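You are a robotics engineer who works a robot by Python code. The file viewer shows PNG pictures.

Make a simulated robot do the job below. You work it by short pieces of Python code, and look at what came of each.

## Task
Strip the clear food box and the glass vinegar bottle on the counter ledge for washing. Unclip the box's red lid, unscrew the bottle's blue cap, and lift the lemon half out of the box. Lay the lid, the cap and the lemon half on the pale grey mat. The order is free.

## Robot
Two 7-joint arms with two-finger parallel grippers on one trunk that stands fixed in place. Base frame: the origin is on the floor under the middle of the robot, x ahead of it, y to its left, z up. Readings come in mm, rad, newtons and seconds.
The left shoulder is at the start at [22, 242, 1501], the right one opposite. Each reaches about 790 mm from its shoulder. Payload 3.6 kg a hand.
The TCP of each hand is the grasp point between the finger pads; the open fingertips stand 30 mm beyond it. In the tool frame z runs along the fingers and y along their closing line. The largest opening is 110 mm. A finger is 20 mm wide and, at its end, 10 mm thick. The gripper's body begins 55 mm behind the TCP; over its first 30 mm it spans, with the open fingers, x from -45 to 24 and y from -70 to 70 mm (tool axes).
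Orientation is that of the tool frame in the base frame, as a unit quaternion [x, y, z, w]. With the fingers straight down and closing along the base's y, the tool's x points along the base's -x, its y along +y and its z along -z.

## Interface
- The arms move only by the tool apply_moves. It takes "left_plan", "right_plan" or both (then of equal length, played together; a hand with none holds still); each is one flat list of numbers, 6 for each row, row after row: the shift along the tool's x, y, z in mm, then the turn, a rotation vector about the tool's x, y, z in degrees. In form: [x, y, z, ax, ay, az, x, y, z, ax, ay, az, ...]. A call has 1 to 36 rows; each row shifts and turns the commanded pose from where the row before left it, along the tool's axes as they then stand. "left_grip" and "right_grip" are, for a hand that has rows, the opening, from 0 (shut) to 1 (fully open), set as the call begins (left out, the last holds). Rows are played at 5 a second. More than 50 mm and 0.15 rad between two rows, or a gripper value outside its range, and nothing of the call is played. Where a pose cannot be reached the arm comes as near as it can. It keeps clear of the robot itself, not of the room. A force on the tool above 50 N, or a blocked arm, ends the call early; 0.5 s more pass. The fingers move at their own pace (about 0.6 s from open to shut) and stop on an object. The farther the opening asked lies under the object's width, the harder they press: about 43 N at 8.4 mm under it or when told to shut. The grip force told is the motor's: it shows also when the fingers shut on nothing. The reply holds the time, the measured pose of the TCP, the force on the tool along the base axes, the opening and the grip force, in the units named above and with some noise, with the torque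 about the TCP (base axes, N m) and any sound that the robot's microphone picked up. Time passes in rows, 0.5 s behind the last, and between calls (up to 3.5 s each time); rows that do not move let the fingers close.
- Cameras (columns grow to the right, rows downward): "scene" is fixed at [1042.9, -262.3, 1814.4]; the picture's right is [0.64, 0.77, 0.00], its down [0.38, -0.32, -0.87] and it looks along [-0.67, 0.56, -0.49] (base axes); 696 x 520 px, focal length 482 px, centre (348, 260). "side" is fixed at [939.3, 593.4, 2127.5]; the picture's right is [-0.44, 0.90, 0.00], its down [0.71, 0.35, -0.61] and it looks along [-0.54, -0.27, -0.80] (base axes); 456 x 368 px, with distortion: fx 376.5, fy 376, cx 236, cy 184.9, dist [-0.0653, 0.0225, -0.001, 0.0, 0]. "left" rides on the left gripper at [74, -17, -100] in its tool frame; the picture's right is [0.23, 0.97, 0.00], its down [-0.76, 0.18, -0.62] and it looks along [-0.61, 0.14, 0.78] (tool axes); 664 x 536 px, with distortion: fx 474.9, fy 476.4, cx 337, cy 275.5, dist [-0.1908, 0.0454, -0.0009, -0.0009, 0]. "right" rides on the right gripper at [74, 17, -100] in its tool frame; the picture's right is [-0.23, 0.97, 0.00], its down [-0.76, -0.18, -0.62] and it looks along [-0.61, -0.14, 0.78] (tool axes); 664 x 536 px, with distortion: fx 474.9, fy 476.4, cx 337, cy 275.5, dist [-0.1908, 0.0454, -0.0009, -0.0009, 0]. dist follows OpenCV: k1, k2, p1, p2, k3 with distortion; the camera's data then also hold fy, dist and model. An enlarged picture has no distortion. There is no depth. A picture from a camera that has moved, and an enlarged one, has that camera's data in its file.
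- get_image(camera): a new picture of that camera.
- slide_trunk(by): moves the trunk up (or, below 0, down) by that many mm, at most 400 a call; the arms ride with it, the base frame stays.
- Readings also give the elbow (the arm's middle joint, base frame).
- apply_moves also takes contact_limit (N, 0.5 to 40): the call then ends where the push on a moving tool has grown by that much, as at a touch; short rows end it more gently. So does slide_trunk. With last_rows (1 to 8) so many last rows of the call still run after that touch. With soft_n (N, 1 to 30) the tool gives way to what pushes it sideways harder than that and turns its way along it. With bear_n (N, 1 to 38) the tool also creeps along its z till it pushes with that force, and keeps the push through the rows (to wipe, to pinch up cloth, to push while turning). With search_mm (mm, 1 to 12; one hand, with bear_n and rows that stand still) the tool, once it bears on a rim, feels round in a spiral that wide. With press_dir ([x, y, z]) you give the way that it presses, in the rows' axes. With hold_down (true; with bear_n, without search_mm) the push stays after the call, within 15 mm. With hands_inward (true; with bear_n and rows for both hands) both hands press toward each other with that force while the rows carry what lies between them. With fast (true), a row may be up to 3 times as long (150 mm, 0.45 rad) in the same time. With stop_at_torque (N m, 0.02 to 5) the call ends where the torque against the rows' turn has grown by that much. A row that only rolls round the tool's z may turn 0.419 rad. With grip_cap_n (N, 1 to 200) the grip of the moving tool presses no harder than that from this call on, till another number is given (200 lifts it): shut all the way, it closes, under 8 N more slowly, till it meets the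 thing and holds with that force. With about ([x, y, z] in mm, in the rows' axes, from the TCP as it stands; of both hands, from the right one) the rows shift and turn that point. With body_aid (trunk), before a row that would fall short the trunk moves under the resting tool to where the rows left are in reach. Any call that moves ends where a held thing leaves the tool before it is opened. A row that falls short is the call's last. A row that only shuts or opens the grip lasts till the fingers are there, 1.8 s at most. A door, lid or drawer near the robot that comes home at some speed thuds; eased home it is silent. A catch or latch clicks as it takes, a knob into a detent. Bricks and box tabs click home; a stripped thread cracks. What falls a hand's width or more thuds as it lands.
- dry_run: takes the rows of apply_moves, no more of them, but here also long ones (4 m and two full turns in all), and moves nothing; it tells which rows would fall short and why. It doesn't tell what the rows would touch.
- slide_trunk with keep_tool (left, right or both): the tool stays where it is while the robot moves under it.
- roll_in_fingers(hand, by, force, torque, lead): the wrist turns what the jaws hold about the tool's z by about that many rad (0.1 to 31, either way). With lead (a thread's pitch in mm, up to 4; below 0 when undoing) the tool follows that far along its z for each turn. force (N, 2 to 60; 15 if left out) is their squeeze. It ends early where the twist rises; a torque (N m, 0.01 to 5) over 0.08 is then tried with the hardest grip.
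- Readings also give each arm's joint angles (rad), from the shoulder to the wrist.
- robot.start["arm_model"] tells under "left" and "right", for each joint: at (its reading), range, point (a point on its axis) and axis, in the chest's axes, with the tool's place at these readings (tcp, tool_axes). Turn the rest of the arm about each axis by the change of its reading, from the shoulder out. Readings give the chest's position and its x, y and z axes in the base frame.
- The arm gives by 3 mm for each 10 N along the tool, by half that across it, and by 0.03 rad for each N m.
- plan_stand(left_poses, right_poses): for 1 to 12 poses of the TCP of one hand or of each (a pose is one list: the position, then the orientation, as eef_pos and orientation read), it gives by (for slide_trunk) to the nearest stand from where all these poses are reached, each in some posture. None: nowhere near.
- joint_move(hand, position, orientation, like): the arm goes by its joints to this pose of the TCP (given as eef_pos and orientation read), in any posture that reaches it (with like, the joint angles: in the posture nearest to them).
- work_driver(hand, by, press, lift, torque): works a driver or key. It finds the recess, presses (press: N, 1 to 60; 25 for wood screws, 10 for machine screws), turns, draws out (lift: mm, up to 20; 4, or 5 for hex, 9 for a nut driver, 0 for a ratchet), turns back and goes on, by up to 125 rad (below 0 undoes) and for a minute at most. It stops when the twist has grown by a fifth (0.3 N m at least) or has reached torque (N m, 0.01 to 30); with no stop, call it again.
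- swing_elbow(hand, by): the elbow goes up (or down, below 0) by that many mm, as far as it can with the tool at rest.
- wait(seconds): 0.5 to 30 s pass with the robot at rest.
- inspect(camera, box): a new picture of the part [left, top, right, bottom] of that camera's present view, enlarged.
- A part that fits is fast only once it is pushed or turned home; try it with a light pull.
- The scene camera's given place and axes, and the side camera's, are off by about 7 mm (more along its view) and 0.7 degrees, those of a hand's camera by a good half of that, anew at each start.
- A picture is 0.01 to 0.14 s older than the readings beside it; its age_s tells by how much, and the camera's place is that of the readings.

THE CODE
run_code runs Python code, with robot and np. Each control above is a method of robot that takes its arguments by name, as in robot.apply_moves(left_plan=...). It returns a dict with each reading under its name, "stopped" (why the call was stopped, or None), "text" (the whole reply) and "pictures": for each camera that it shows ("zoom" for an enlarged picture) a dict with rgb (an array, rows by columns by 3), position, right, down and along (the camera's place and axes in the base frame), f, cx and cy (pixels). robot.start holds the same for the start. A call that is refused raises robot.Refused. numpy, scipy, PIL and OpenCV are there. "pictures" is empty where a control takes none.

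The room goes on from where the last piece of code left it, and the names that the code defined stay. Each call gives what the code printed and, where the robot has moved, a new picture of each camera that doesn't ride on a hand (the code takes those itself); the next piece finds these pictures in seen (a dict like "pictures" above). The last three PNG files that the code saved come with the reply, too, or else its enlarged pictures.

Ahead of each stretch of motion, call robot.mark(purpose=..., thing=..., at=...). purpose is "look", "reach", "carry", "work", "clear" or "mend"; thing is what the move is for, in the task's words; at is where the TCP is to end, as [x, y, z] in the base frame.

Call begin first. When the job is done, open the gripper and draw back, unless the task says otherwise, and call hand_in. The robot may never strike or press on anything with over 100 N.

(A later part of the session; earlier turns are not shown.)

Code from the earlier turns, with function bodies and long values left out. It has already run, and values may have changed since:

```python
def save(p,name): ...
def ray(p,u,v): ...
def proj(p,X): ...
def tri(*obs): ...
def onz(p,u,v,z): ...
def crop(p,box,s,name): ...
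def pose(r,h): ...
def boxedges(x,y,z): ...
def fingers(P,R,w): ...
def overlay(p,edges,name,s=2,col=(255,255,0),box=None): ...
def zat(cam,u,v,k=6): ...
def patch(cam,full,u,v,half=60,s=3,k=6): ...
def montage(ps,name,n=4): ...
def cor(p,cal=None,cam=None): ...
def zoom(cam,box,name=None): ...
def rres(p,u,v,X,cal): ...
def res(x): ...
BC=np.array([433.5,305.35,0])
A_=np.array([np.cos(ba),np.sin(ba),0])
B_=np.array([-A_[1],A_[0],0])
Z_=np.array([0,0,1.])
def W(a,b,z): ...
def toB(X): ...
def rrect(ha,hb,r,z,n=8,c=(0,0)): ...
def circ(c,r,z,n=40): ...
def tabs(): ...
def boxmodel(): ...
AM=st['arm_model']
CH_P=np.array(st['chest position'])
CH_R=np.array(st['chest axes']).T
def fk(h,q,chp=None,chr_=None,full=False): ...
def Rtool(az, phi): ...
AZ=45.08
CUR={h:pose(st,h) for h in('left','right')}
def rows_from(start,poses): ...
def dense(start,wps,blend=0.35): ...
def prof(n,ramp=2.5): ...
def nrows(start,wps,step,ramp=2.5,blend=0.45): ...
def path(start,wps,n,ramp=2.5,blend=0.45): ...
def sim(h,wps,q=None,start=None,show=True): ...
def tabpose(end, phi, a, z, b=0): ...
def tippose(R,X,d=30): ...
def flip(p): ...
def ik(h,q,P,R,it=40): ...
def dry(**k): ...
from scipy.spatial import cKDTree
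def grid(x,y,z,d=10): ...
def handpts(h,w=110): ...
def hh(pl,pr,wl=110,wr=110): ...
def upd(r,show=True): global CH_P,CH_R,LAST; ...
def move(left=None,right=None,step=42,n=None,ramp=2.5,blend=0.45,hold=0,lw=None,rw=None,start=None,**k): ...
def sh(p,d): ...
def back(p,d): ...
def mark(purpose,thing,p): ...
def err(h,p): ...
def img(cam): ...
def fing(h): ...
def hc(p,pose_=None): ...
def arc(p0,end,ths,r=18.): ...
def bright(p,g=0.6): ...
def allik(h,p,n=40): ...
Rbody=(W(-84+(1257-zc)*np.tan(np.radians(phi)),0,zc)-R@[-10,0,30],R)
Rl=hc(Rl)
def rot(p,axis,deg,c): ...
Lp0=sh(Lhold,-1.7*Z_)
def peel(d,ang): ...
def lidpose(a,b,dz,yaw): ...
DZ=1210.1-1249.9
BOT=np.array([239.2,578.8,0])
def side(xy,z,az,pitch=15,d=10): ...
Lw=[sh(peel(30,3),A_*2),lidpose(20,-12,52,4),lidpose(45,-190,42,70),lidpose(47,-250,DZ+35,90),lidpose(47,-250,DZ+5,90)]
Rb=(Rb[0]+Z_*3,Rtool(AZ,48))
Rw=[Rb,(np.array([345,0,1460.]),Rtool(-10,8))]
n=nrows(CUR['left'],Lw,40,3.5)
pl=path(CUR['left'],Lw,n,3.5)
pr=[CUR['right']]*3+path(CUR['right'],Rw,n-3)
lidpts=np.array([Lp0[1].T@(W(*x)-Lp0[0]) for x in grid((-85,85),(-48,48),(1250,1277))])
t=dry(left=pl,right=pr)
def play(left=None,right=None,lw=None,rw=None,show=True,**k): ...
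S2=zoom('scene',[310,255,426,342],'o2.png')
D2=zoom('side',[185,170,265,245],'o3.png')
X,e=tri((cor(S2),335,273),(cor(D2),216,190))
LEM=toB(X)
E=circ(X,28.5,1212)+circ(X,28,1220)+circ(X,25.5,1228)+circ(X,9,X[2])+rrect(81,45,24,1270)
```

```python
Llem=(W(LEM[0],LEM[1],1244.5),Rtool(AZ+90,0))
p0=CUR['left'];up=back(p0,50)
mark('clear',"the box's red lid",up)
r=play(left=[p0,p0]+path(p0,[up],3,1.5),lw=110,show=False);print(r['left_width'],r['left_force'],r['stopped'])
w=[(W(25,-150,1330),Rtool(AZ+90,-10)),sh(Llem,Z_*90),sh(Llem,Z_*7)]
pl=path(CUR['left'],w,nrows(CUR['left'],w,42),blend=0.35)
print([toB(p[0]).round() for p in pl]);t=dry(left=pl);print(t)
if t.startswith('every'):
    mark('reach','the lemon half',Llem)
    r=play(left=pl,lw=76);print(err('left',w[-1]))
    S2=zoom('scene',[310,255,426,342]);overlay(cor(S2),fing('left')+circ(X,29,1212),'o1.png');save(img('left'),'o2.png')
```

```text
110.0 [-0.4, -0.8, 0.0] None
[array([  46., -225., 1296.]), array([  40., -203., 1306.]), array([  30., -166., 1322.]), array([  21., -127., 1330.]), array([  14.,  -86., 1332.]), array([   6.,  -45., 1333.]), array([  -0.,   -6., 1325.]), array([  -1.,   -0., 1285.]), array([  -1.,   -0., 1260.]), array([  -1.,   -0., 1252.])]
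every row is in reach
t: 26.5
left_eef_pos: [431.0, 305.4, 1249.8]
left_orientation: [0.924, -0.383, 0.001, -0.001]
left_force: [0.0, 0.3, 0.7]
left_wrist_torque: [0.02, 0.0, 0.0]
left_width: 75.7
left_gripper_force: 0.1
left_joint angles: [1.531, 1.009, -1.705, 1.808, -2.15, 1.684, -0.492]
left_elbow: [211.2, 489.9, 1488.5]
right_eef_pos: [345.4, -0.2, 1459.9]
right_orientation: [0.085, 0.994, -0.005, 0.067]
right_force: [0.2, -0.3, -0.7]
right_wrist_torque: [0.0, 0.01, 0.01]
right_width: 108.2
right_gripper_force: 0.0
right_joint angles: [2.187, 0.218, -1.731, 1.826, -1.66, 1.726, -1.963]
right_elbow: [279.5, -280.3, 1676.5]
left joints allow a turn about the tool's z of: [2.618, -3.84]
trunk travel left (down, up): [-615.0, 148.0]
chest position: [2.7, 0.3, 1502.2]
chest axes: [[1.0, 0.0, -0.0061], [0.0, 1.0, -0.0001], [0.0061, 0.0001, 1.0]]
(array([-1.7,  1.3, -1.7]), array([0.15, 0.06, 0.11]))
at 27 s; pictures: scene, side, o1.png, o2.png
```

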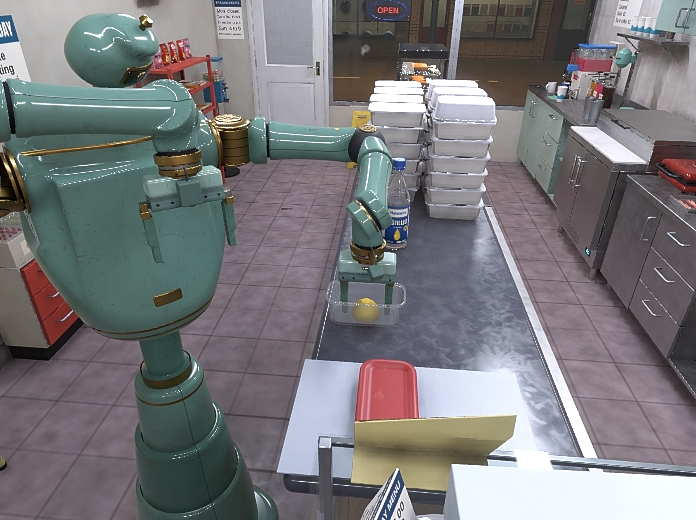

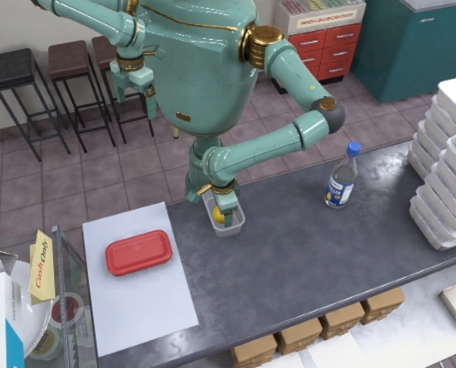

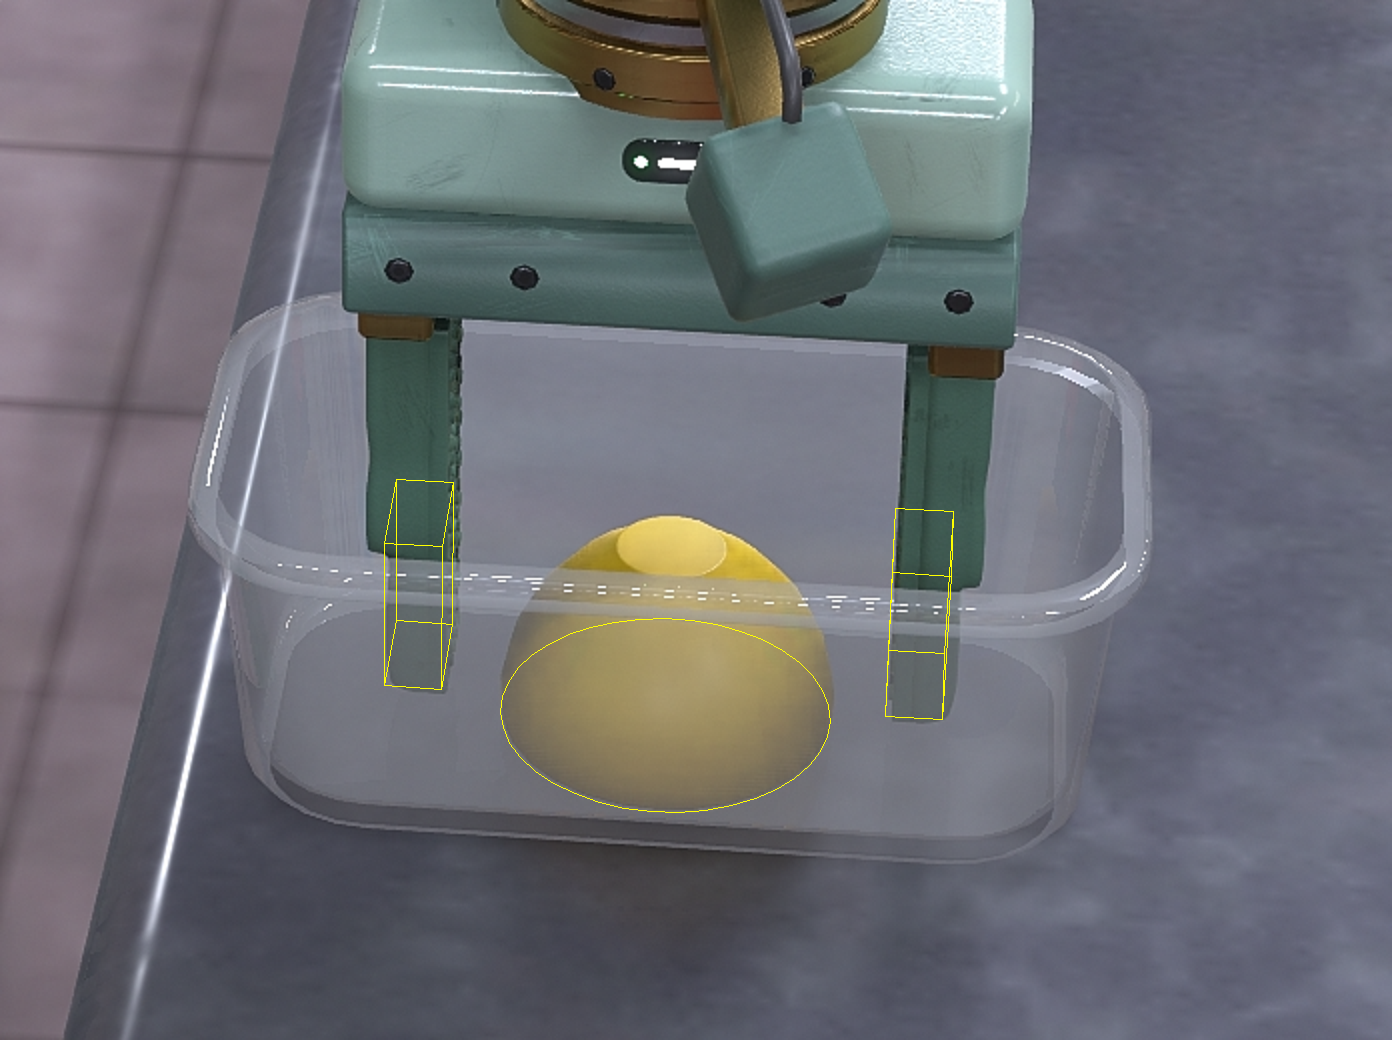

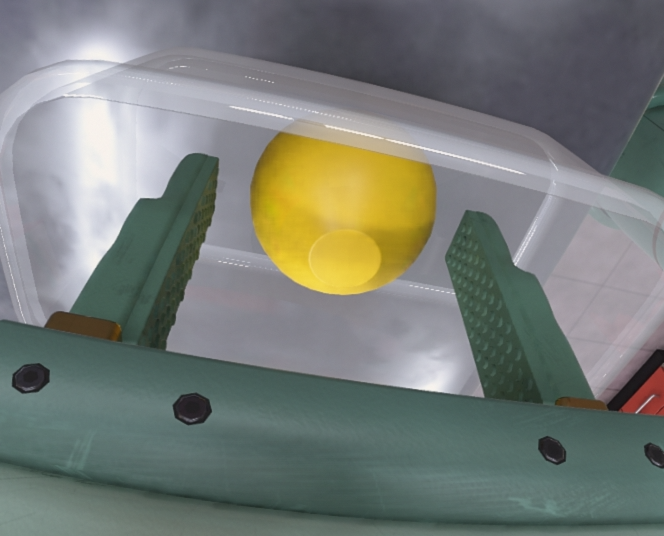

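```python
p0=CUR['left']
r=play(left=[sh(p0,(-5.2*Z_-1.6*B_-0.5*A_)*f) for f in(.6,1)],contact_limit=3,show=False);print(r['stopped'],r['left_force'],r['left_eef_pos'])
r=upd(robot.apply_moves(left_plan=[0.]*24,left_grip=0,grip_cap_n=10))
S2=zoom('scene',[310,255,426,342],'o1.png');save(img('left'),'o2.png')
```

```text
None [-0.2, -1.3, 0.4] [434.3, 305.0, 1247.9]
t: 29.5
left_eef_pos: [434.2, 304.9, 1247.6]
left_orientation: [0.924, -0.383, 0.001, 0.0]
left_force: [-0.3, 0.1, 0.3]
left_mean force: [0.02, 0.16, 0.06]
left_wrist_torque: [-0.01, -0.02, 0.0]
left_width: 55.2
left_gripper_force: 8.4
left_joint angles: [1.522, 1.0, -1.705, 1.798, -2.149, 1.677, -0.49]
left_elbow: [213.1, 490.0, 1487.2]
right_eef_pos: [345.2, -0.1, 1460.0]
right_orientation: [0.086, 0.994, -0.005, 0.067]
right_force: [0.6, 0.5, 0.1]
right_mean force: [0.02, 0.01, -0.02]
right_wrist_torque: [0.05, 0.0, -0.03]
right_width: 108.2
right_gripper_force: 0.1
right_joint angles: [2.187, 0.218, -1.731, 1.826, -1.66, 1.726, -1.965]
right_elbow: [279.5, -280.3, 1676.5]
left joints allow a turn about the tool's z of: [2.618, -3.84]
trunk travel left (down, up): [-615.0, 148.0]
chest position: [2.4, 0.4, 1502.2]
chest axes: [[1.0, 0.0, -0.0059], [0.0, 1.0, -0.0002], [0.0059, 0.0002, 1.0]]
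at 30 s; pictures: scene, side, o1.png, o2.png
```

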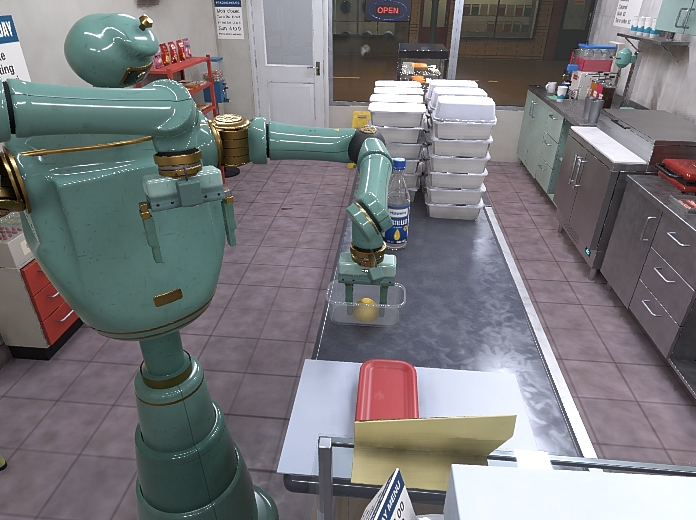

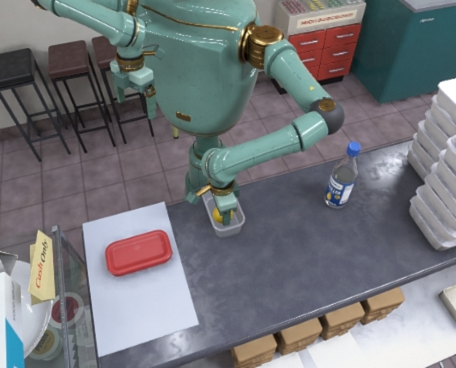

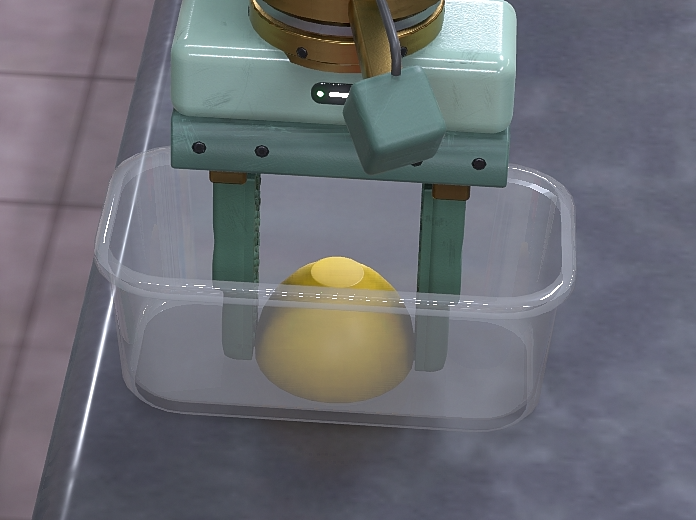

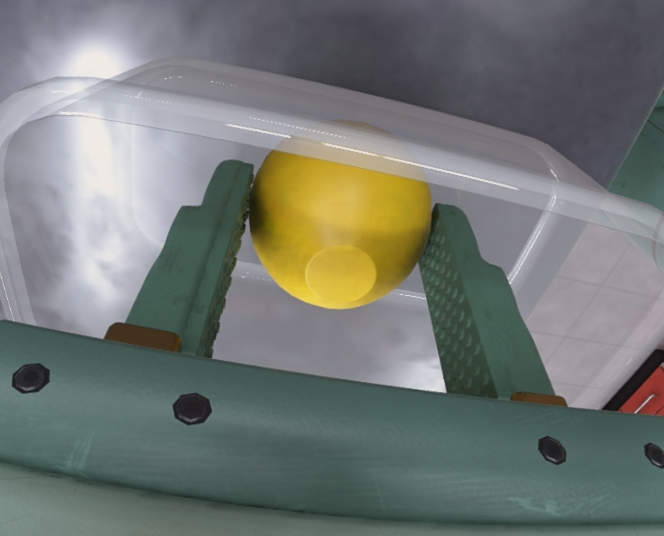

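```python
p0=CUR['left'];LEMZ=p0[0][2]
Llemp=(W(-50,-205,LEMZ-1.5),Rtool(AZ+135,0))
w=[sh(p0,Z_*68),sh(p0,Z_*88),(W(-40,-165,LEMZ+80),Rtool(AZ+127,0)),sh(Llemp,Z_*45),sh(Llemp,Z_*5)]
n=nrows(p0,w,32,4);pl=path(p0,w,n,4)
print([toB(p[0]).round() for p in pl]);t=dry(left=pl);print(t,hh(pl,[CUR['right']]*n,56,108).min())
if t.startswith('every'):
    mark('carry','the lemon half',Llemp)
    r=play(left=pl);print(err('left',w[-1]))
    S2=zoom('scene',[280,335,396,422]);overlay(cor(S2),fing('left'),'o1.png');save(img('left'),'o2.png')
```

```text
[array([   0.,   -1., 1251.]), array([   0.,   -1., 1263.]), array([   0.,   -1., 1281.]), array([   0.,   -1., 1307.]), array([  -1.,   -5., 1335.]), array([  -6.,  -28., 1334.]), array([ -12.,  -51., 1333.]), array([ -18.,  -74., 1332.]), array([ -23.,  -97., 1331.]), array([ -29., -120., 1330.]), array([ -35., -143., 1329.]), array([ -40., -166., 1323.]), array([ -46., -189., 1306.]), array([ -50., -204., 1285.]), array([ -50., -205., 1266.]), array([ -50., -205., 1255.]), array([ -50., -205., 1251.])]
every row is in reach 117.0
t: 33.2
left_eef_pos: [541.4, 123.2, 1249.5]
left_orientation: [1.0, -0.001, 0.0, -0.001]
left_force: [-0.2, 0.7, -0.8]
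left_wrist_torque: [-0.02, -0.02, -0.01]
left_width: 55.2
left_gripper_force: 8.4
left_joint angles: [1.463, 0.328, -1.581, 1.15, -2.211, 1.792, 0.265]
left_elbow: [327.5, 314.6, 1465.6]
right_eef_pos: [345.3, -0.4, 1459.9]
right_orientation: [0.086, 0.994, -0.005, 0.067]
right_force: [0.1, 0.0, -0.4]
right_wrist_torque: [0.0, 0.01, 0.02]
right_width: 108.2
right_gripper_force: 0.0
right_joint angles: [2.187, 0.218, -1.731, 1.826, -1.66, 1.726, -1.965]
right_elbow: [279.5, -280.3, 1676.5]
left joints allow a turn about the tool's z of: [3.316, -2.967]
trunk travel left (down, up): [-615.0, 148.0]
chest position: [2.6, 0.1, 1502.2]
chest axes: [[1.0, 0.0, -0.006], [0.0, 1.0, 0.0], [0.006, 0.0, 1.0]]
(array([-2. , -2. , -1.6]), array([0.11, 0.  , 0.19]))
at 33 s; pictures: scene, side, o1.png, o2.png
```

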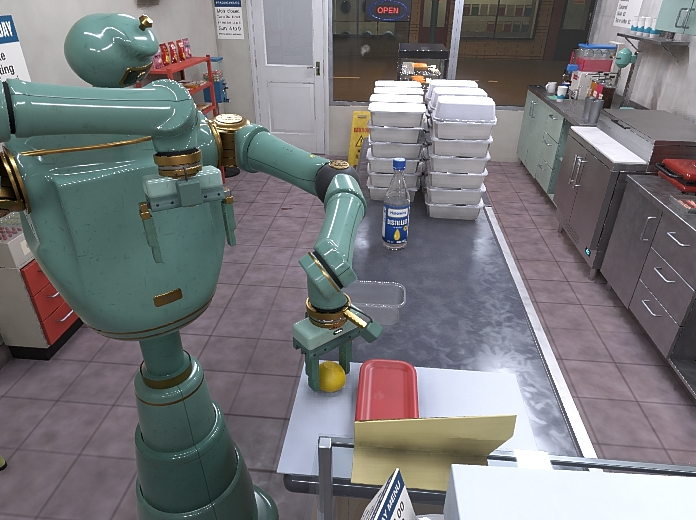

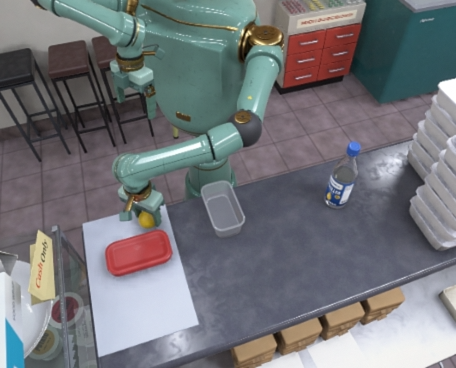

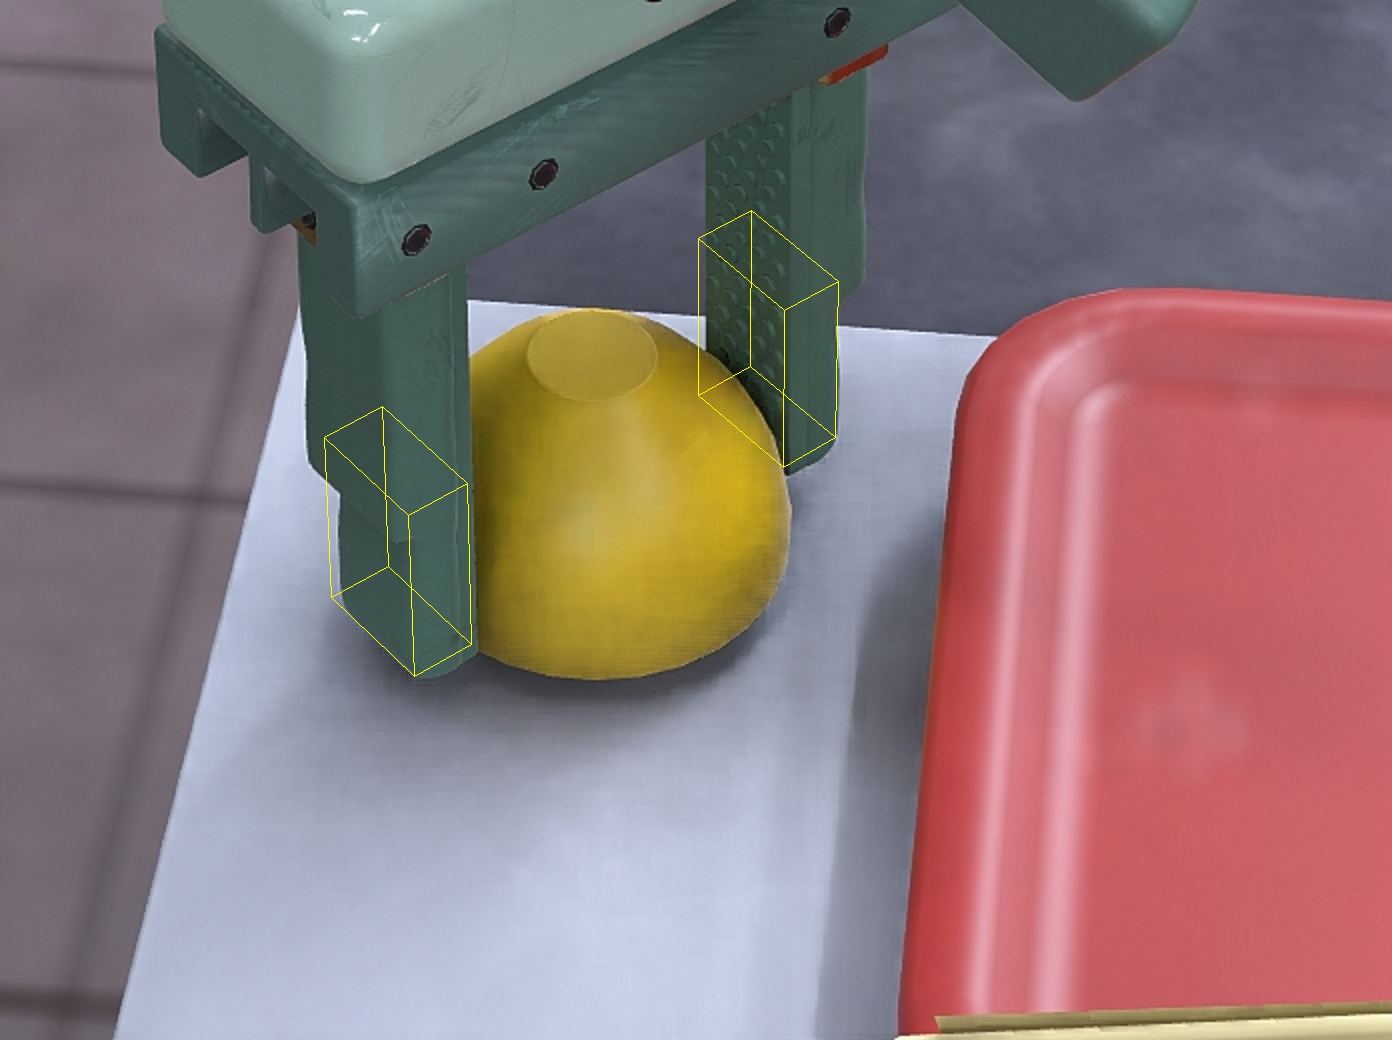

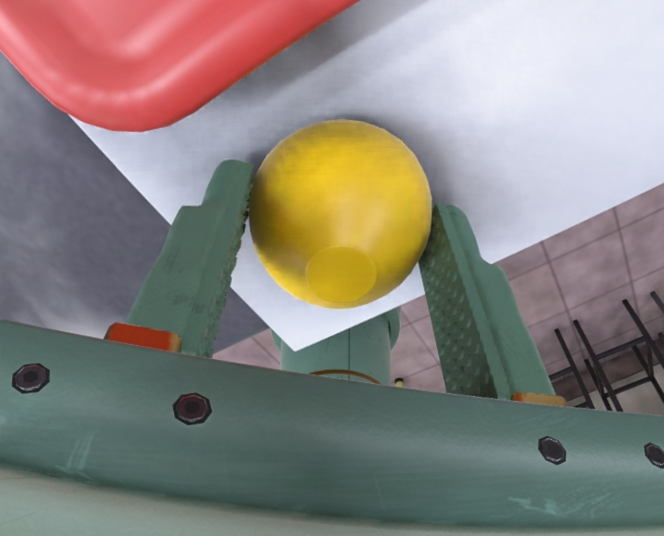

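```python
r=play(left=[sh(CUR['left'],-Z_*d) for d in(1.6,2.8,3.8,4.6,5.4)],contact_limit=2,show=False);print(r['stopped'],r['left_force'],r['left_eef_pos'],r['left_width'])
K1=zoom('scene',[335,85,525,260]);K2=zoom('side',[290,60,456,260])
def wb(a,b,z): return [(W(*p),W(*q)) for p,q in boxedges(a,b,z)]
E=wb((145,315),(515,760),(1207,1520))+wb((-40,120),(645,880),(1207,1480))
overlay(cor(K1),E,'o1.png');overlay(cor(K2),E,'o2.png',s=3)
```

```text
None [-0.2, -1.1, 0.4] [540.4, 124.5, 1245.9] 55.2
at 35 s; pictures: scene, side, o1.png, o2.png
```

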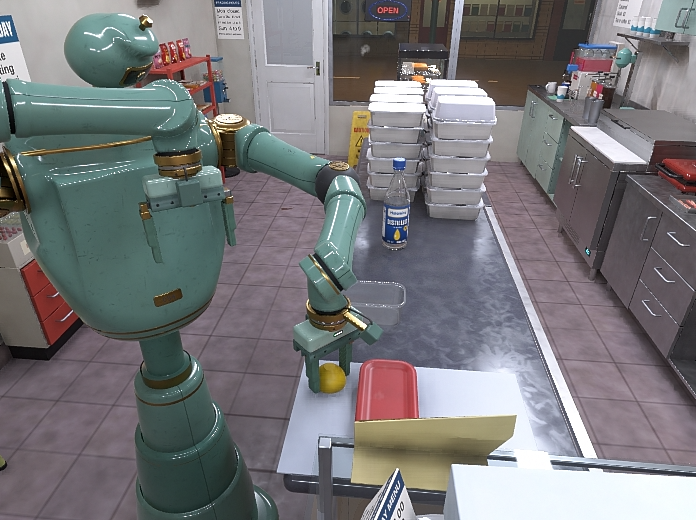

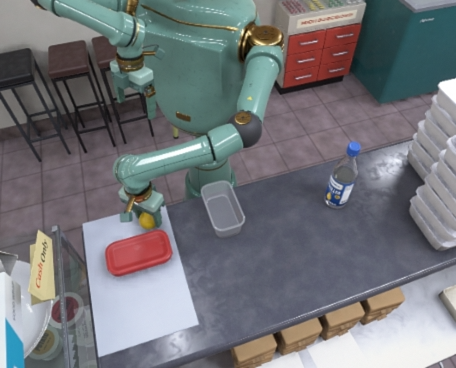

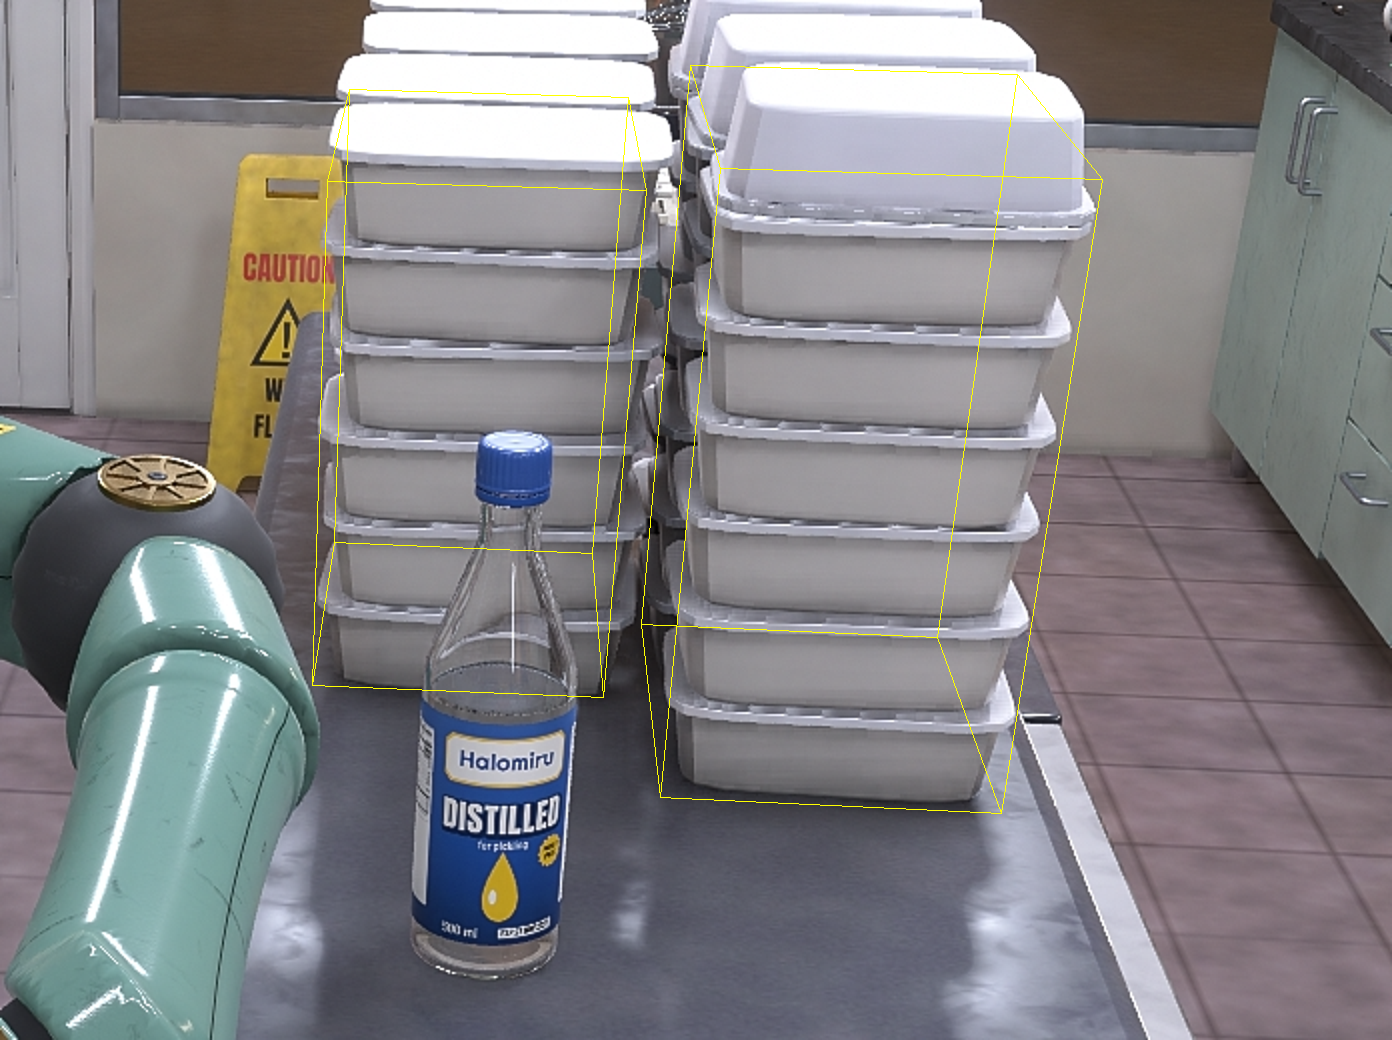

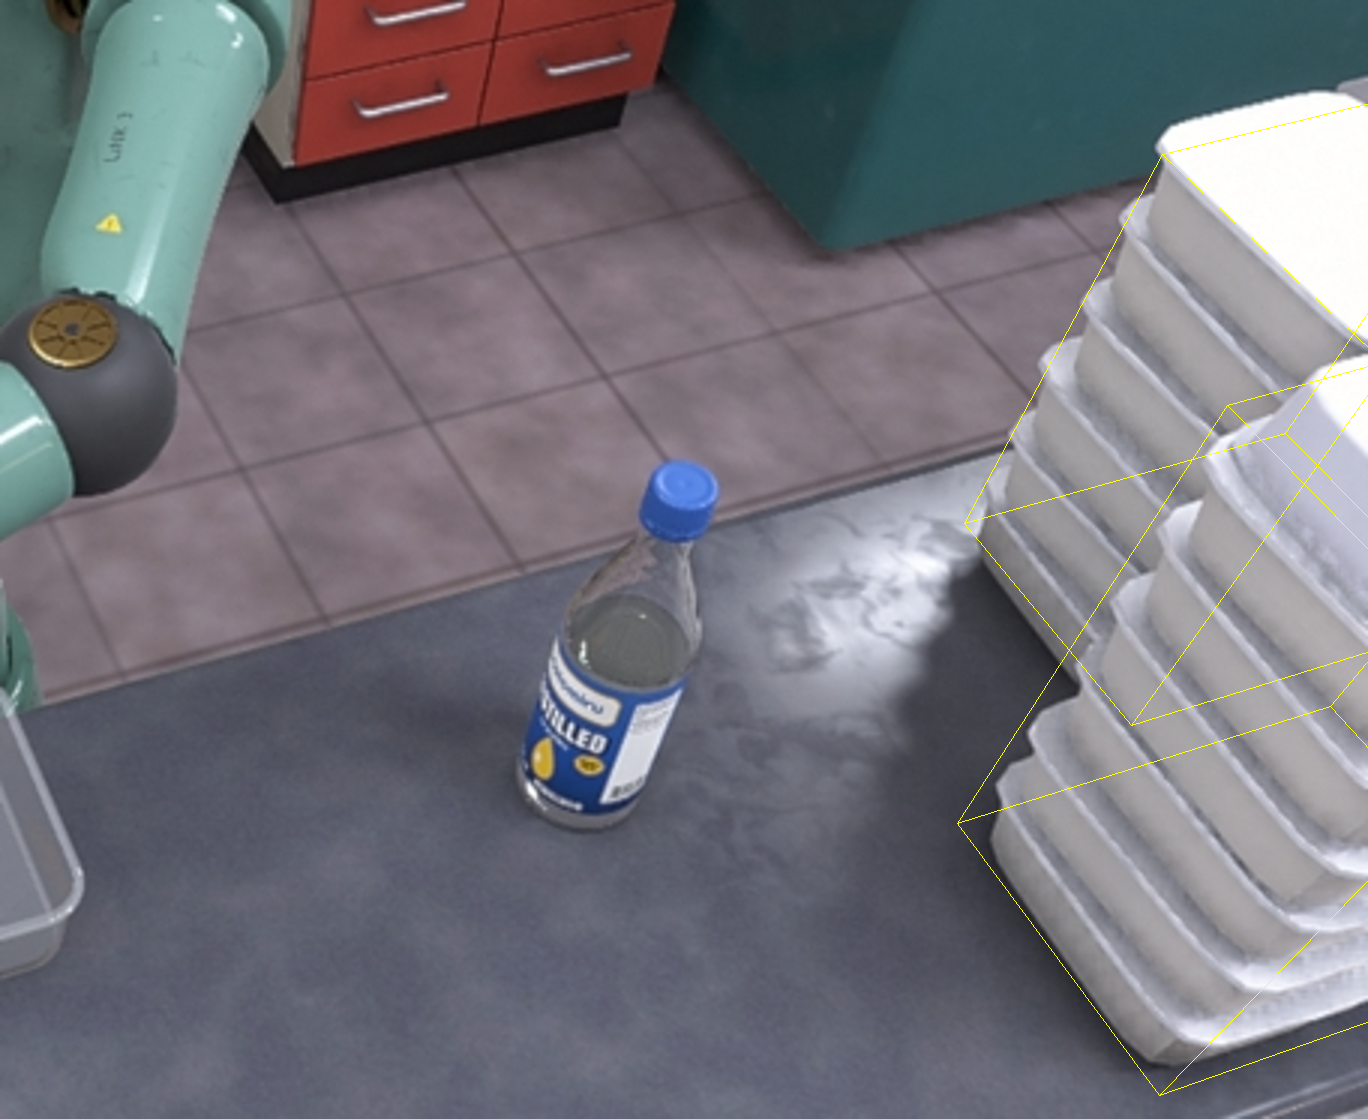

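```python
import time
def fkv(h,Qs,dz=0):
    m=AM[h];N=len(Qs);R=np.tile(CH_R,(N,1,1));t=np.tile(CH_P+Z_*dz,(N,1));pts=[]
    for i in range(7):
        p=np.array(m['point'][i]);a=np.array(m['axis'][i]);a=a/np.linalg.norm(a)
        pts.append(R@p+t)
        th=(Qs[:,i]-m['at'][i])[:,None,None];K=np.array([[0,-a[2],a[1]],[a[2],0,-a[0]],[-a[1],a[0],0]])
        Ri=np.eye(3)+np.sin(th)*K+(1-np.cos(th))*(K@K)
        t=t+np.einsum('nij,nj->ni',R,p-Ri@p);R=R@Ri
    return R@np.array(m['tcp'])+t,R@np.array(m['tool_axes']).T,np.stack(pts,1)
HS=np.array([[0,62,22,13],[0,-62,22,13],[0,62,-10,13],[0,-62,-10,13],[0,62,-42,14],[0,-62,-42,14],[0,42,-80,33],[0,-42,-80,33],[-10,0,-82,38],[0,0,-130,44],[84,-19,-113,28]],float)
def spheres(P,R,pts):
    hs=P[:,None]+np.einsum('nij,kj->nki',R,HS[:,:3])
    S,E,Wr=pts[:,1],pts[:,3],pts[:,5]
    arm=np.stack([Wr,Wr*.75+E*.25,Wr*.5+E*.5,Wr*.25+E*.75,E,E*.7+S*.3],1)
    return np.concatenate([hs,arm],1),np.r_[HS[:,3],52,48,50,54,60,55]
def sdbox(X,lo,hi):
    c=(np.array(lo)+hi)/2;d=abs(X-c)-(np.array(hi)-lo)/2;return np.linalg.norm(np.maximum(d,0),axis=-1)+np.minimum(d.max(-1),0)
def clear(C,rad):
    Xb=np.stack([(C-BC)@A_,(C-BC)@B_,C[...,2]],-1)
    rr=np.linalg.norm(C[...,:2]-BOT[:2],axis=-1)
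    def cyl(r,top): d=np.stack([rr-r,C[...,2]-top],-1);return np.linalg.norm(np.maximum(d,0),axis=-1)+np.minimum(d.max(-1),0)
    return dict(counter=sdbox(Xb,(-92,-420,0),(400,1500,1210))-rad,box=sdbox(Xb,(-83,-47,1100),(83,47,1272))-rad,mat=sdbox(Xb,(-85,-340,1100),(100,-160,1248))-rad,
      stack=np.minimum(sdbox(Xb,(135,515,1100),(320,1400,1565)),sdbox(Xb,(-42,645,1100),(135,1400,1505)))-rad,
      torso=sdbox(C,(-60,-130,1220),(80,130,1540))-50-rad,bottle=np.minimum(cyl(33,1375),cyl(17,1447))-rad)
RG=np.array(AM['left']['range'])
NA,NC=12,8
WORK=np.array([415,50,1325.])
def knotres(Qs,idx,sgn,up,dz):
    # idx: knot number; 0..NA-1 approach, NA pregrasp, NA+1 grasp, then carry
    P,R,pts=fkv('left',Qs,dz);C,rad=spheres(P,R,pts);cl=clear(C,rad);out=[]
    carry=(idx>=NA)
    for k,mg in(('counter',20),('box',30),('stack',55),('torso',25),('bottle',35)):
        v=np.maximum(0,mg-cl[k])/12
        if k=='bottle': v[idx>NA+1]=0;v[carry,:len(HS)]=0
        out.append(v)
    out.append(np.maximum(0,RG[:,0]+[.3,.3,.3,.3,.3,.3,.3]-Qs)*8+np.maximum(0,Qs-RG[:,1]+[.3,.25,.3,.15,.3,.3,.3])*8)
    out.append(np.maximum(0,.55-Qs[:,5:6]*(1 if sgn>0 else np.sign(Qs[:,5:6])))*(6 if sgn>0 else 6*carry[:,None]))
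    G=P+R[:,:,2]*10
    e=np.zeros((len(Qs),6))
    e[:,0]=R[:,2,1]*40*carry;e[:,1]=(R[:,2,2]+np.sin(np.radians(PITCH)))*40*(idx>NA);e[:,2]=np.maximum(0,.5-up*R[:,2,0])*10*carry
    g=np.array([BOT[0],BOT[1],1295.])
    m=idx==NA;hz=R[:,:,2]*[1,1,0];hz/=np.linalg.norm(hz,axis=1)[:,None]+1e-9;e[m,3:]=((G+hz*70-g-[0,0,25])/[3,3,15])[m]
    m=idx==NA+1;e[m,3:]=(G-g)[m]/3
    m=idx==NA+1+NC;e[m,3:]=(G-WORK)[m]/10
    m=(idx>NA+2)&(idx<NA+NC+1);e[m,5]=np.maximum(0,1380-G[m,2])/10
    out.append(e)
    return np.concatenate(out,1),np.concatenate([Qs*[1,1,1,1,.8,.8,.6],P/150,R.reshape(-1,9)*.7],1)
def optimize(q0,Qi,sgn,up,dz=0,iters=70):
    n=len(Qi);idx=np.arange(n);f0=knotres(q0[None],np.array([0]),sgn,up,dz)[1];lam=1.
    def cost(Qs):
        r,f=knotres(Qs,idx,sgn,up,dz);d=np.diff(np.vstack([f0,f]),axis=0);return (r**2).sum()+(d**2).sum(),r,f,d
    c,r,f,d=cost(Qi)
    for it in range(iters):
        Qp=(Qi[:,None]+1e-5*np.eye(7)).reshape(-1,7);rp,fp=knotres(Qp,np.repeat(idx,7),sgn,up,dz)
        Jr=(rp.reshape(n,7,-1)-r[:,None])/1e-5;Jf=(fp.reshape(n,7,-1)-f[:,None])/1e-5
        H=np.zeros((n*7,n*7));g=np.zeros(n*7)
        for i in range(n):
            s=slice(7*i,7*i+7);H[s,s]+=Jr[i]@Jr[i].T+Jf[i]@Jf[i].T*(2 if i<n-1 else 1);g[s]+=Jr[i]@r[i]+Jf[i]@d[i]
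            if i<n-1: t=slice(7*i+7,7*i+14);H[s,t]-=Jf[i]@Jf[i+1].T;H[t,s]-=Jf[i+1]@Jf[i].T;g[s]-=Jf[i]@d[i+1]
        for _ in range(8):
            Qn=Qi-np.linalg.solve(H+lam*np.eye(n*7),g).reshape(n,7);o=cost(Qn)
            if o[0]<c: Qi=Qn;c,r,f,d=o;lam/=2.5;break
            lam*=4
    return c,(r**2).sum(),Qi
Lup=sh(CUR['left'],Z_*55);qs=sim('left',[Lup],show=False)
PITCH=15;sols=[];t0=time.time()
for up in(1,-1):
  for az in(-15,20,55,90):
    g=side(BOT,1295,az);g=g if up>0 else flip(g)
    c_=allik('left',g,10)
    keep=[]
    for o in c_:
        if not any(abs(o[0]-k).max()<1.2 for k in keep):keep.append(o[0])
    for qg in keep:
        sgn=np.sign(qg[5]);Qi=np.vstack([np.linspace(qs,qg,NA+3)[1:],np.tile(qg,(NC,1))])
        Qi[NA+2:,1]=np.linspace(qg[1],.8,NC)
        c,v,Qo=optimize(qs,Qi,sgn,up,iters=50);P,R,pts=fkv('left',Qo)
        sols.append((c,v,up,Qo));print(up,az,'cost %.1f viol %.2f'%(c,v),'az %.0f->%.0f'%tuple(np.degrees(np.arctan2(R[[NA+1,-1],1,2],R[[NA+1,-1],0,2]))),Qo[NA+1],pts[NA+1,3].round())
    if time.time()-t0>80:break
print(time.time()-t0)
```

```text
1 -15 cost 12.4 viol 0.46 az -14->-86 [ 1.16  2.16 -2.    1.81 -2.29 -0.91  0.91] [-120.  517. 1552.]
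1 -15 cost 297.0 viol 262.83 az -19->-124 [-0.64  2.11 -1.18  1.75  0.8   2.01  2.7 ] [ 114.  523. 1605.]
1 -15 cost 9.2 viol 0.03 az -13->-78 [-0.82  0.53  1.13  1.84 -1.35  1.15 -1.51] [-158.  423. 1321.]
1 -15 cost 10.8 viol 0.58 az -19->-86 [ 1.26  2.15 -2.02  1.75  0.16  0.97 -2.59] [-123.  517. 1537.]
1 20 cost 6.9 viol 0.04 az 23->-49 [ 1.01  2.17 -1.99  2.27 -0.82 -0.93 -0.3 ] [-115.  514. 1576.]
1 20 cost 12.3 viol 0.25 az 15->-16 [ 0.69  2.13 -1.84  2.19  1.54  1.04  2.62] [ -74.  521. 1607.]
1 20 cost 240.5 viol 221.95 az -12->-72 [-0.56  2.12 -1.22  1.85  0.93  1.92  2.71] [ 106.  522. 1614.]
1 20 cost 7.9 viol 0.04 az 16->-59 [-0.73  0.27  1.1   2.19 -2.    0.78 -0.73] [-165.  350. 1275.]
1 55 cost 8.4 viol 0.09 az 36->-8 [ 1.1   2.12 -2.03  2.38 -0.38 -1.2  -0.51] [-109.  522. 1555.]
1 55 cost 16.6 viol 7.02 az 78->-65 [-0.45  0.49  0.42  2.38  0.01 -1.94 -1.38] [ -72.  400. 1249.]
1 55 cost 10.8 viol 0.19 az 24->-15 [ 0.67  2.11 -1.81  2.28  1.78  1.16  2.39] [ -66.  524. 1605.]
1 55 cost 262.4 viol 228.64 az 36->-113 [ 1.35  0.13  2.15  2.38  1.17 -2.48  2.23] [ 317.  307. 1418.]
1 55 cost 252.4 viol 218.67 az 6->-108 [-0.11  2.1  -1.43  2.09 -0.93 -1.54  0.46] [  41.  525. 1635.]
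1 90 cost 516.7 viol 479.15 az 114->17 [-0.92  2.33 -0.02  2.01 -2.58  2.11  2.27] [ 211.  468. 1609.]
1 90 cost 7.3 viol 0.01 az 113->20 [0.04 0.37 0.3  2.03 1.02 2.56 0.03] [  59.  363. 1216.]
-1 -15 cost 15.1 viol 3.28 az -25->-75 [ 2.31  2.47 -2.03  1.66  2.66 -1.4  -0.96] [-139.  456. 1340.]
-1 -15 cost 10.3 viol 1.49 az -23->-78 [ 1.71  2.26 -2.09  1.69 -0.45  1.03  1.  ] [-152.  499. 1464.]
-1 -15 cost 19.1 viol 2.54 az -15->-59 [ 1.11  2.14 -1.97  1.81 -2.26 -0.94 -2.24] [-113.  519. 1558.]
-1 20 cost 10.3 viol 2.23 az 28->-49 [ 1.24  2.23 -2.09  2.32 -0.64 -0.86  2.57] [-143.  504. 1545.]
-1 20 cost 540.2 viol 505.17 az 8->-25 [-0.13  2.11 -1.41  2.11 -0.89 -1.55 -2.69] [  45.  524. 1637.]
-1 20 cost 13.1 viol 2.14 az 14->-53 [ 0.85  2.16 -1.91  2.18  1.54  0.91 -0.49] [ -98.  516. 1596.]
-1 20 cost 487.4 viol 441.78 az -2->-84 [-0.44  2.13 -1.28  1.98  1.12  1.79 -0.43] [  91.  521. 1627.]
-1 55 cost 21.1 viol 10.74 az 41->-58 [-0.86  0.37  0.84  2.41  0.23 -0.81  1.04] [-182.  374. 1305.]
-1 55 cost 9.7 viol 0.96 az 35->-4 [ 0.8   2.07 -1.85  2.37  2.04  1.29 -1.04] [ -73.  528. 1585.]
-1 55 cost 481.8 viol 445.81 az 37->43 [-0.6   2.21 -0.98  2.38  0.05 -1.96 -2.58] [ 131.  506. 1631.]
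-1 90 cost 230.3 viol 215.30 az 92->-82 [-0.08  0.11  0.5   2.27 -0.42 -1.79  1.39] [  22.  291. 1193.]
9.356554508209229
at 35 s; pictures: none, as the robot has not moved
```

```python
sols.sort(key=lambda s:s[0])
def show(Qo):
    P,R,pts=fkv('left',Qo);cl=clear(*spheres(P,R,pts))
    for i in range(len(Qo)):
        print(i,Qo[i],P[i].round(),'az %.0f pit %.0f'%(np.degrees(np.arctan2(R[i,1,2],R[i,0,2])),-np.degrees(np.arcsin(R[i,2,2]))),pts[i,3].round(),[int(v[i].min()) for v in cl.values()])
    return list(zip(P,R))
for s in sols[:2]:
    ps=show(s[3]);print(dry(left=[Lup]+ps))
```

```text
0 [ 1.6   0.54 -1.63  1.41 -2.1   1.66  0.29] [ 539.  165. 1309.] az -27 pit 81 [ 304.  377. 1508.] [60, 77, 29, 351, 144, 144]
1 [ 1.65  0.74 -1.68  1.6  -2.04  1.43  0.32] [ 533.  205. 1317.] az -29 pit 72 [ 271.  432. 1516.] [66, 54, 42, 289, 165, 90]
2 [ 1.68  0.95 -1.74  1.77 -2.01  1.17  0.32] [ 523.  245. 1327.] az -30 pit 61 [ 225.  480. 1519.] [75, 33, 57, 231, 185, 50]
3 [ 1.7   1.17 -1.79  1.91 -1.99  0.91  0.3 ] [ 508.  285. 1338.] az -30 pit 50 [ 171.  517. 1515.] [88, 29, 85, 187, 203, 41]
4 [ 1.68  1.37 -1.84  2.02 -1.95  0.65  0.28] [ 480.  320. 1335.] az -31 pit 40 [ 111.  542. 1504.] [86, 29, 115, 168, 217, 40]
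5 [ 1.64  1.57 -1.89  2.11 -1.91  0.38  0.24] [ 446.  354. 1331.] az -29 pit 31 [  49.  554. 1495.] [85, 29, 153, 144, 225, 40]
6 [ 1.56  1.76 -1.94  2.18 -1.85  0.12  0.2 ] [ 402.  380. 1318.] az -26 pit 24 [  -9.  553. 1492.] [74, 29, 192, 123, 224, 39]
7 [ 1.46  1.9  -2.01  2.24 -1.78 -0.13  0.15] [ 357.  396. 1304.] az -23 pit 19 [ -53.  546. 1499.] [61, 32, 227, 125, 219, 36]
8 [ 1.34  2.01 -2.08  2.3  -1.7  -0.38  0.12] [ 309.  412. 1293.] az -18 pit 15 [ -89.  534. 1515.] [51, 59, 266, 140, 211, 37]
9 [ 1.21  2.11 -2.15  2.34 -1.64 -0.63  0.1 ] [ 259.  426. 1285.] az -12 pit 13 [-114.  522. 1538.] [45, 97, 305, 160, 203, 37]
10 [ 1.07  2.18 -2.24  2.37 -1.57 -0.88  0.09] [ 209.  440. 1281.] az -6 pit 13 [-127.  510. 1565.] [42, 138, 346, 180, 195, 34]
11 [ 0.94  2.32 -2.27  2.37 -1.36 -1.07  0.07] [ 152.  501. 1293.] az 11 pit 14 [-146.  486. 1603.] [58, 214, 422, 186, 181, 34]
12 [ 0.92  2.33 -2.14  2.36 -1.09 -1.15 -0.04] [ 165.  549. 1321.] az 22 pit 10 [-142.  486. 1610.] [76, 240, 448, 136, 182, 38]
13 [ 1.01  2.17 -1.99  2.27 -0.82 -0.93 -0.3 ] [ 230.  575. 1298.] az 23 pit 15 [-115.  514. 1576.] [61, 209, 418, 125, 197, 17]
14 [ 1.08  2.13 -1.79  2.36 -0.56 -0.74 -0.65] [ 296.  534. 1339.] az 17 pit 15 [-106.  521. 1565.] [102, 146, 351, 164, 202, -39]
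15 [ 1.14  2.05 -1.58  2.37 -0.26 -0.55 -1.02] [ 352.  492. 1382.] az 7 pit 15 [ -85.  532. 1552.] [145, 118, 301, 147, 209, 7]
16 [ 1.21  1.87 -1.56  2.37 -0.08 -0.55 -1.25] [ 395.  431. 1383.] az -2 pit 15 [ -39.  548. 1526.] [146, 92, 240, 124, 221, 68]
17 [ 1.28  1.7  -1.58  2.37  0.05 -0.55 -1.42] [ 424.  362. 1383.] az -12 pit 15 [  12.  555. 1505.] [146, 91, 188, 127, 213, 85]
18 [ 1.34  1.52 -1.61  2.37  0.14 -0.55 -1.53] [ 440.  287. 1383.] az -22 pit 15 [  65.  552. 1491.] [146, 84, 149, 154, 192, 76]
19 [ 1.38  1.34 -1.64  2.37  0.2  -0.57 -1.6 ] [ 442.  210. 1383.] az -32 pit 15 [ 120.  539. 1481.] [146, 84, 129, 170, 170, 54]
20 [ 1.39  1.15 -1.65  2.37  0.24 -0.61 -1.63] [ 433.  133. 1382.] az -41 pit 15 [ 174.  514. 1472.] [149, 91, 117, 190, 145, 18]
21 [ 1.24  0.92 -1.68  2.3   0.03 -0.65 -1.56] [ 409.   58. 1328.] az -49 pit 15 [ 220.  473. 1429.] [106, 72, 75, 236, 117, 30]
every row is in reach
0 [ 1.47  0.49 -1.38  1.24 -2.01  1.99  0.07] [ 506.  141. 1325.] az -125 pit 70 [ 310.  364. 1478.] [63, 67, 37, 366, 138, 151]
1 [ 1.35  0.62 -1.2   1.28 -1.83  2.09 -0.06] [ 469.  160. 1350.] az -124 pit 50 [ 288.  400. 1453.] [75, 39, 71, 324, 151, 108]
2 [ 1.21  0.71 -1.03  1.33 -1.64  2.2  -0.17] [ 432.  180. 1376.] az -125 pit 31 [ 263.  427. 1425.] [94, 33, 111, 292, 160, 70]
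3 [ 1.04  0.77 -0.87  1.38 -1.45  2.31 -0.25] [ 395.  203. 1403.] az -127 pit 12 [ 237.  444. 1396.] [122, 64, 114, 268, 164, 44]
4 [ 0.86  0.8  -0.72  1.44 -1.24  2.4  -0.3 ] [ 360.  228. 1430.] az -131 pit -7 [ 210.  453. 1367.] [97, 70, 124, 255, 164, 36]
5 [ 0.68  0.79 -0.59  1.53 -1.03  2.49 -0.32] [ 328.  258. 1455.] az -140 pit -24 [ 185.  453. 1338.] [68, 52, 143, 252, 160, 43]
6 [ 0.52  0.76 -0.46  1.65 -0.81  2.54 -0.32] [ 299.  294. 1475.] az -154 pit -38 [ 161.  447. 1310.] [40, 33, 172, 257, 153, 60]
7 [ 0.39  0.7  -0.34  1.79 -0.57  2.56 -0.3 ] [ 271.  334. 1490.] az -177 pit -46 [ 139.  436. 1286.] [19, 29, 179, 269, 143, 81]
8 [ 0.25  0.5  -0.18  1.95 -0.31  2.55 -0.19] [ 245.  375. 1477.] az 151 pit -40 [ 118.  388. 1242.] [19, 29, 177, 319, 109, 132]
9 [ 0.2   0.42 -0.11  2.01 -0.07  2.56 -0.15] [ 245.  417. 1452.] az 134 pit -31 [ 106.  365. 1227.] [26, 29, 183, 313, 93, 102]
10 [ 0.17  0.33 -0.04  2.04  0.18  2.56 -0.11] [ 252.  450. 1414.] az 123 pit -19 [  99.  341. 1215.] [37, 29, 187, 285, 76, 69]
11 [ 0.14  0.28  0.04  2.06  0.44  2.56 -0.08] [ 260.  479. 1370.] az 115 pit -6 [  90.  328. 1209.] [37, 29, 197, 266, 67, 40]
12 [ 0.1   0.26  0.12  2.06  0.72  2.56 -0.06] [ 267.  504. 1321.] az 111 pit 7 [  79.  326. 1206.] [33, 29, 212, 251, 65, 38]
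13 [0.04 0.37 0.3  2.03 1.02 2.56 0.03] [ 243.  570. 1298.] az 113 pit 15 [  59.  363. 1216.] [26, 76, 275, 184, 91, 17]
14 [ 0.13  0.3   0.15  2.19  0.98  2.52 -0.14] [ 282.  512. 1340.] az 100 pit 15 [  86.  339. 1211.] [47, 75, 245, 235, 74, 15]
15 [ 0.24  0.23 -0.02  2.32  0.96  2.48 -0.32] [ 316.  453. 1382.] az 87 pit 15 [ 121.  313. 1214.] [60, 85, 239, 288, 56, 57]
16 [ 0.26  0.18 -0.22  2.36  0.96  2.48 -0.33] [ 344.  389. 1383.] az 75 pit 15 [ 126.  293. 1211.] [73, 89, 224, 348, 43, 115]
17 [ 0.29  0.15 -0.41  2.36  0.99  2.49 -0.33] [ 369.  323. 1383.] az 62 pit 15 [ 135.  277. 1212.] [79, 87, 186, 411, 32, 178]
18 [ 0.34  0.13 -0.6   2.35  1.04  2.5  -0.32] [ 389.  256. 1383.] az 50 pit 15 [ 148.  266. 1216.] [78, 92, 148, 439, 26, 233]
19 [ 0.42  0.11 -0.78  2.31  1.12  2.53 -0.29] [ 403.  187. 1383.] az 37 pit 15 [ 167.  257. 1225.] [71, 91, 120, 447, 24, 236]
20 [ 0.53  0.09 -0.94  2.25  1.22  2.56 -0.23] [ 412.  117. 1382.] az 26 pit 15 [ 193.  246. 1239.] [63, 92, 130, 459, 24, 243]
21 [ 0.58  0.08 -1.19  2.07  1.29  2.56  0.04] [ 406.   47. 1328.] az 20 pit 15 [ 202.  240. 1246.] [63, 85, 99, 465, 24, 247]
every row is in reach
at 35 s; pictures: scene, side
```

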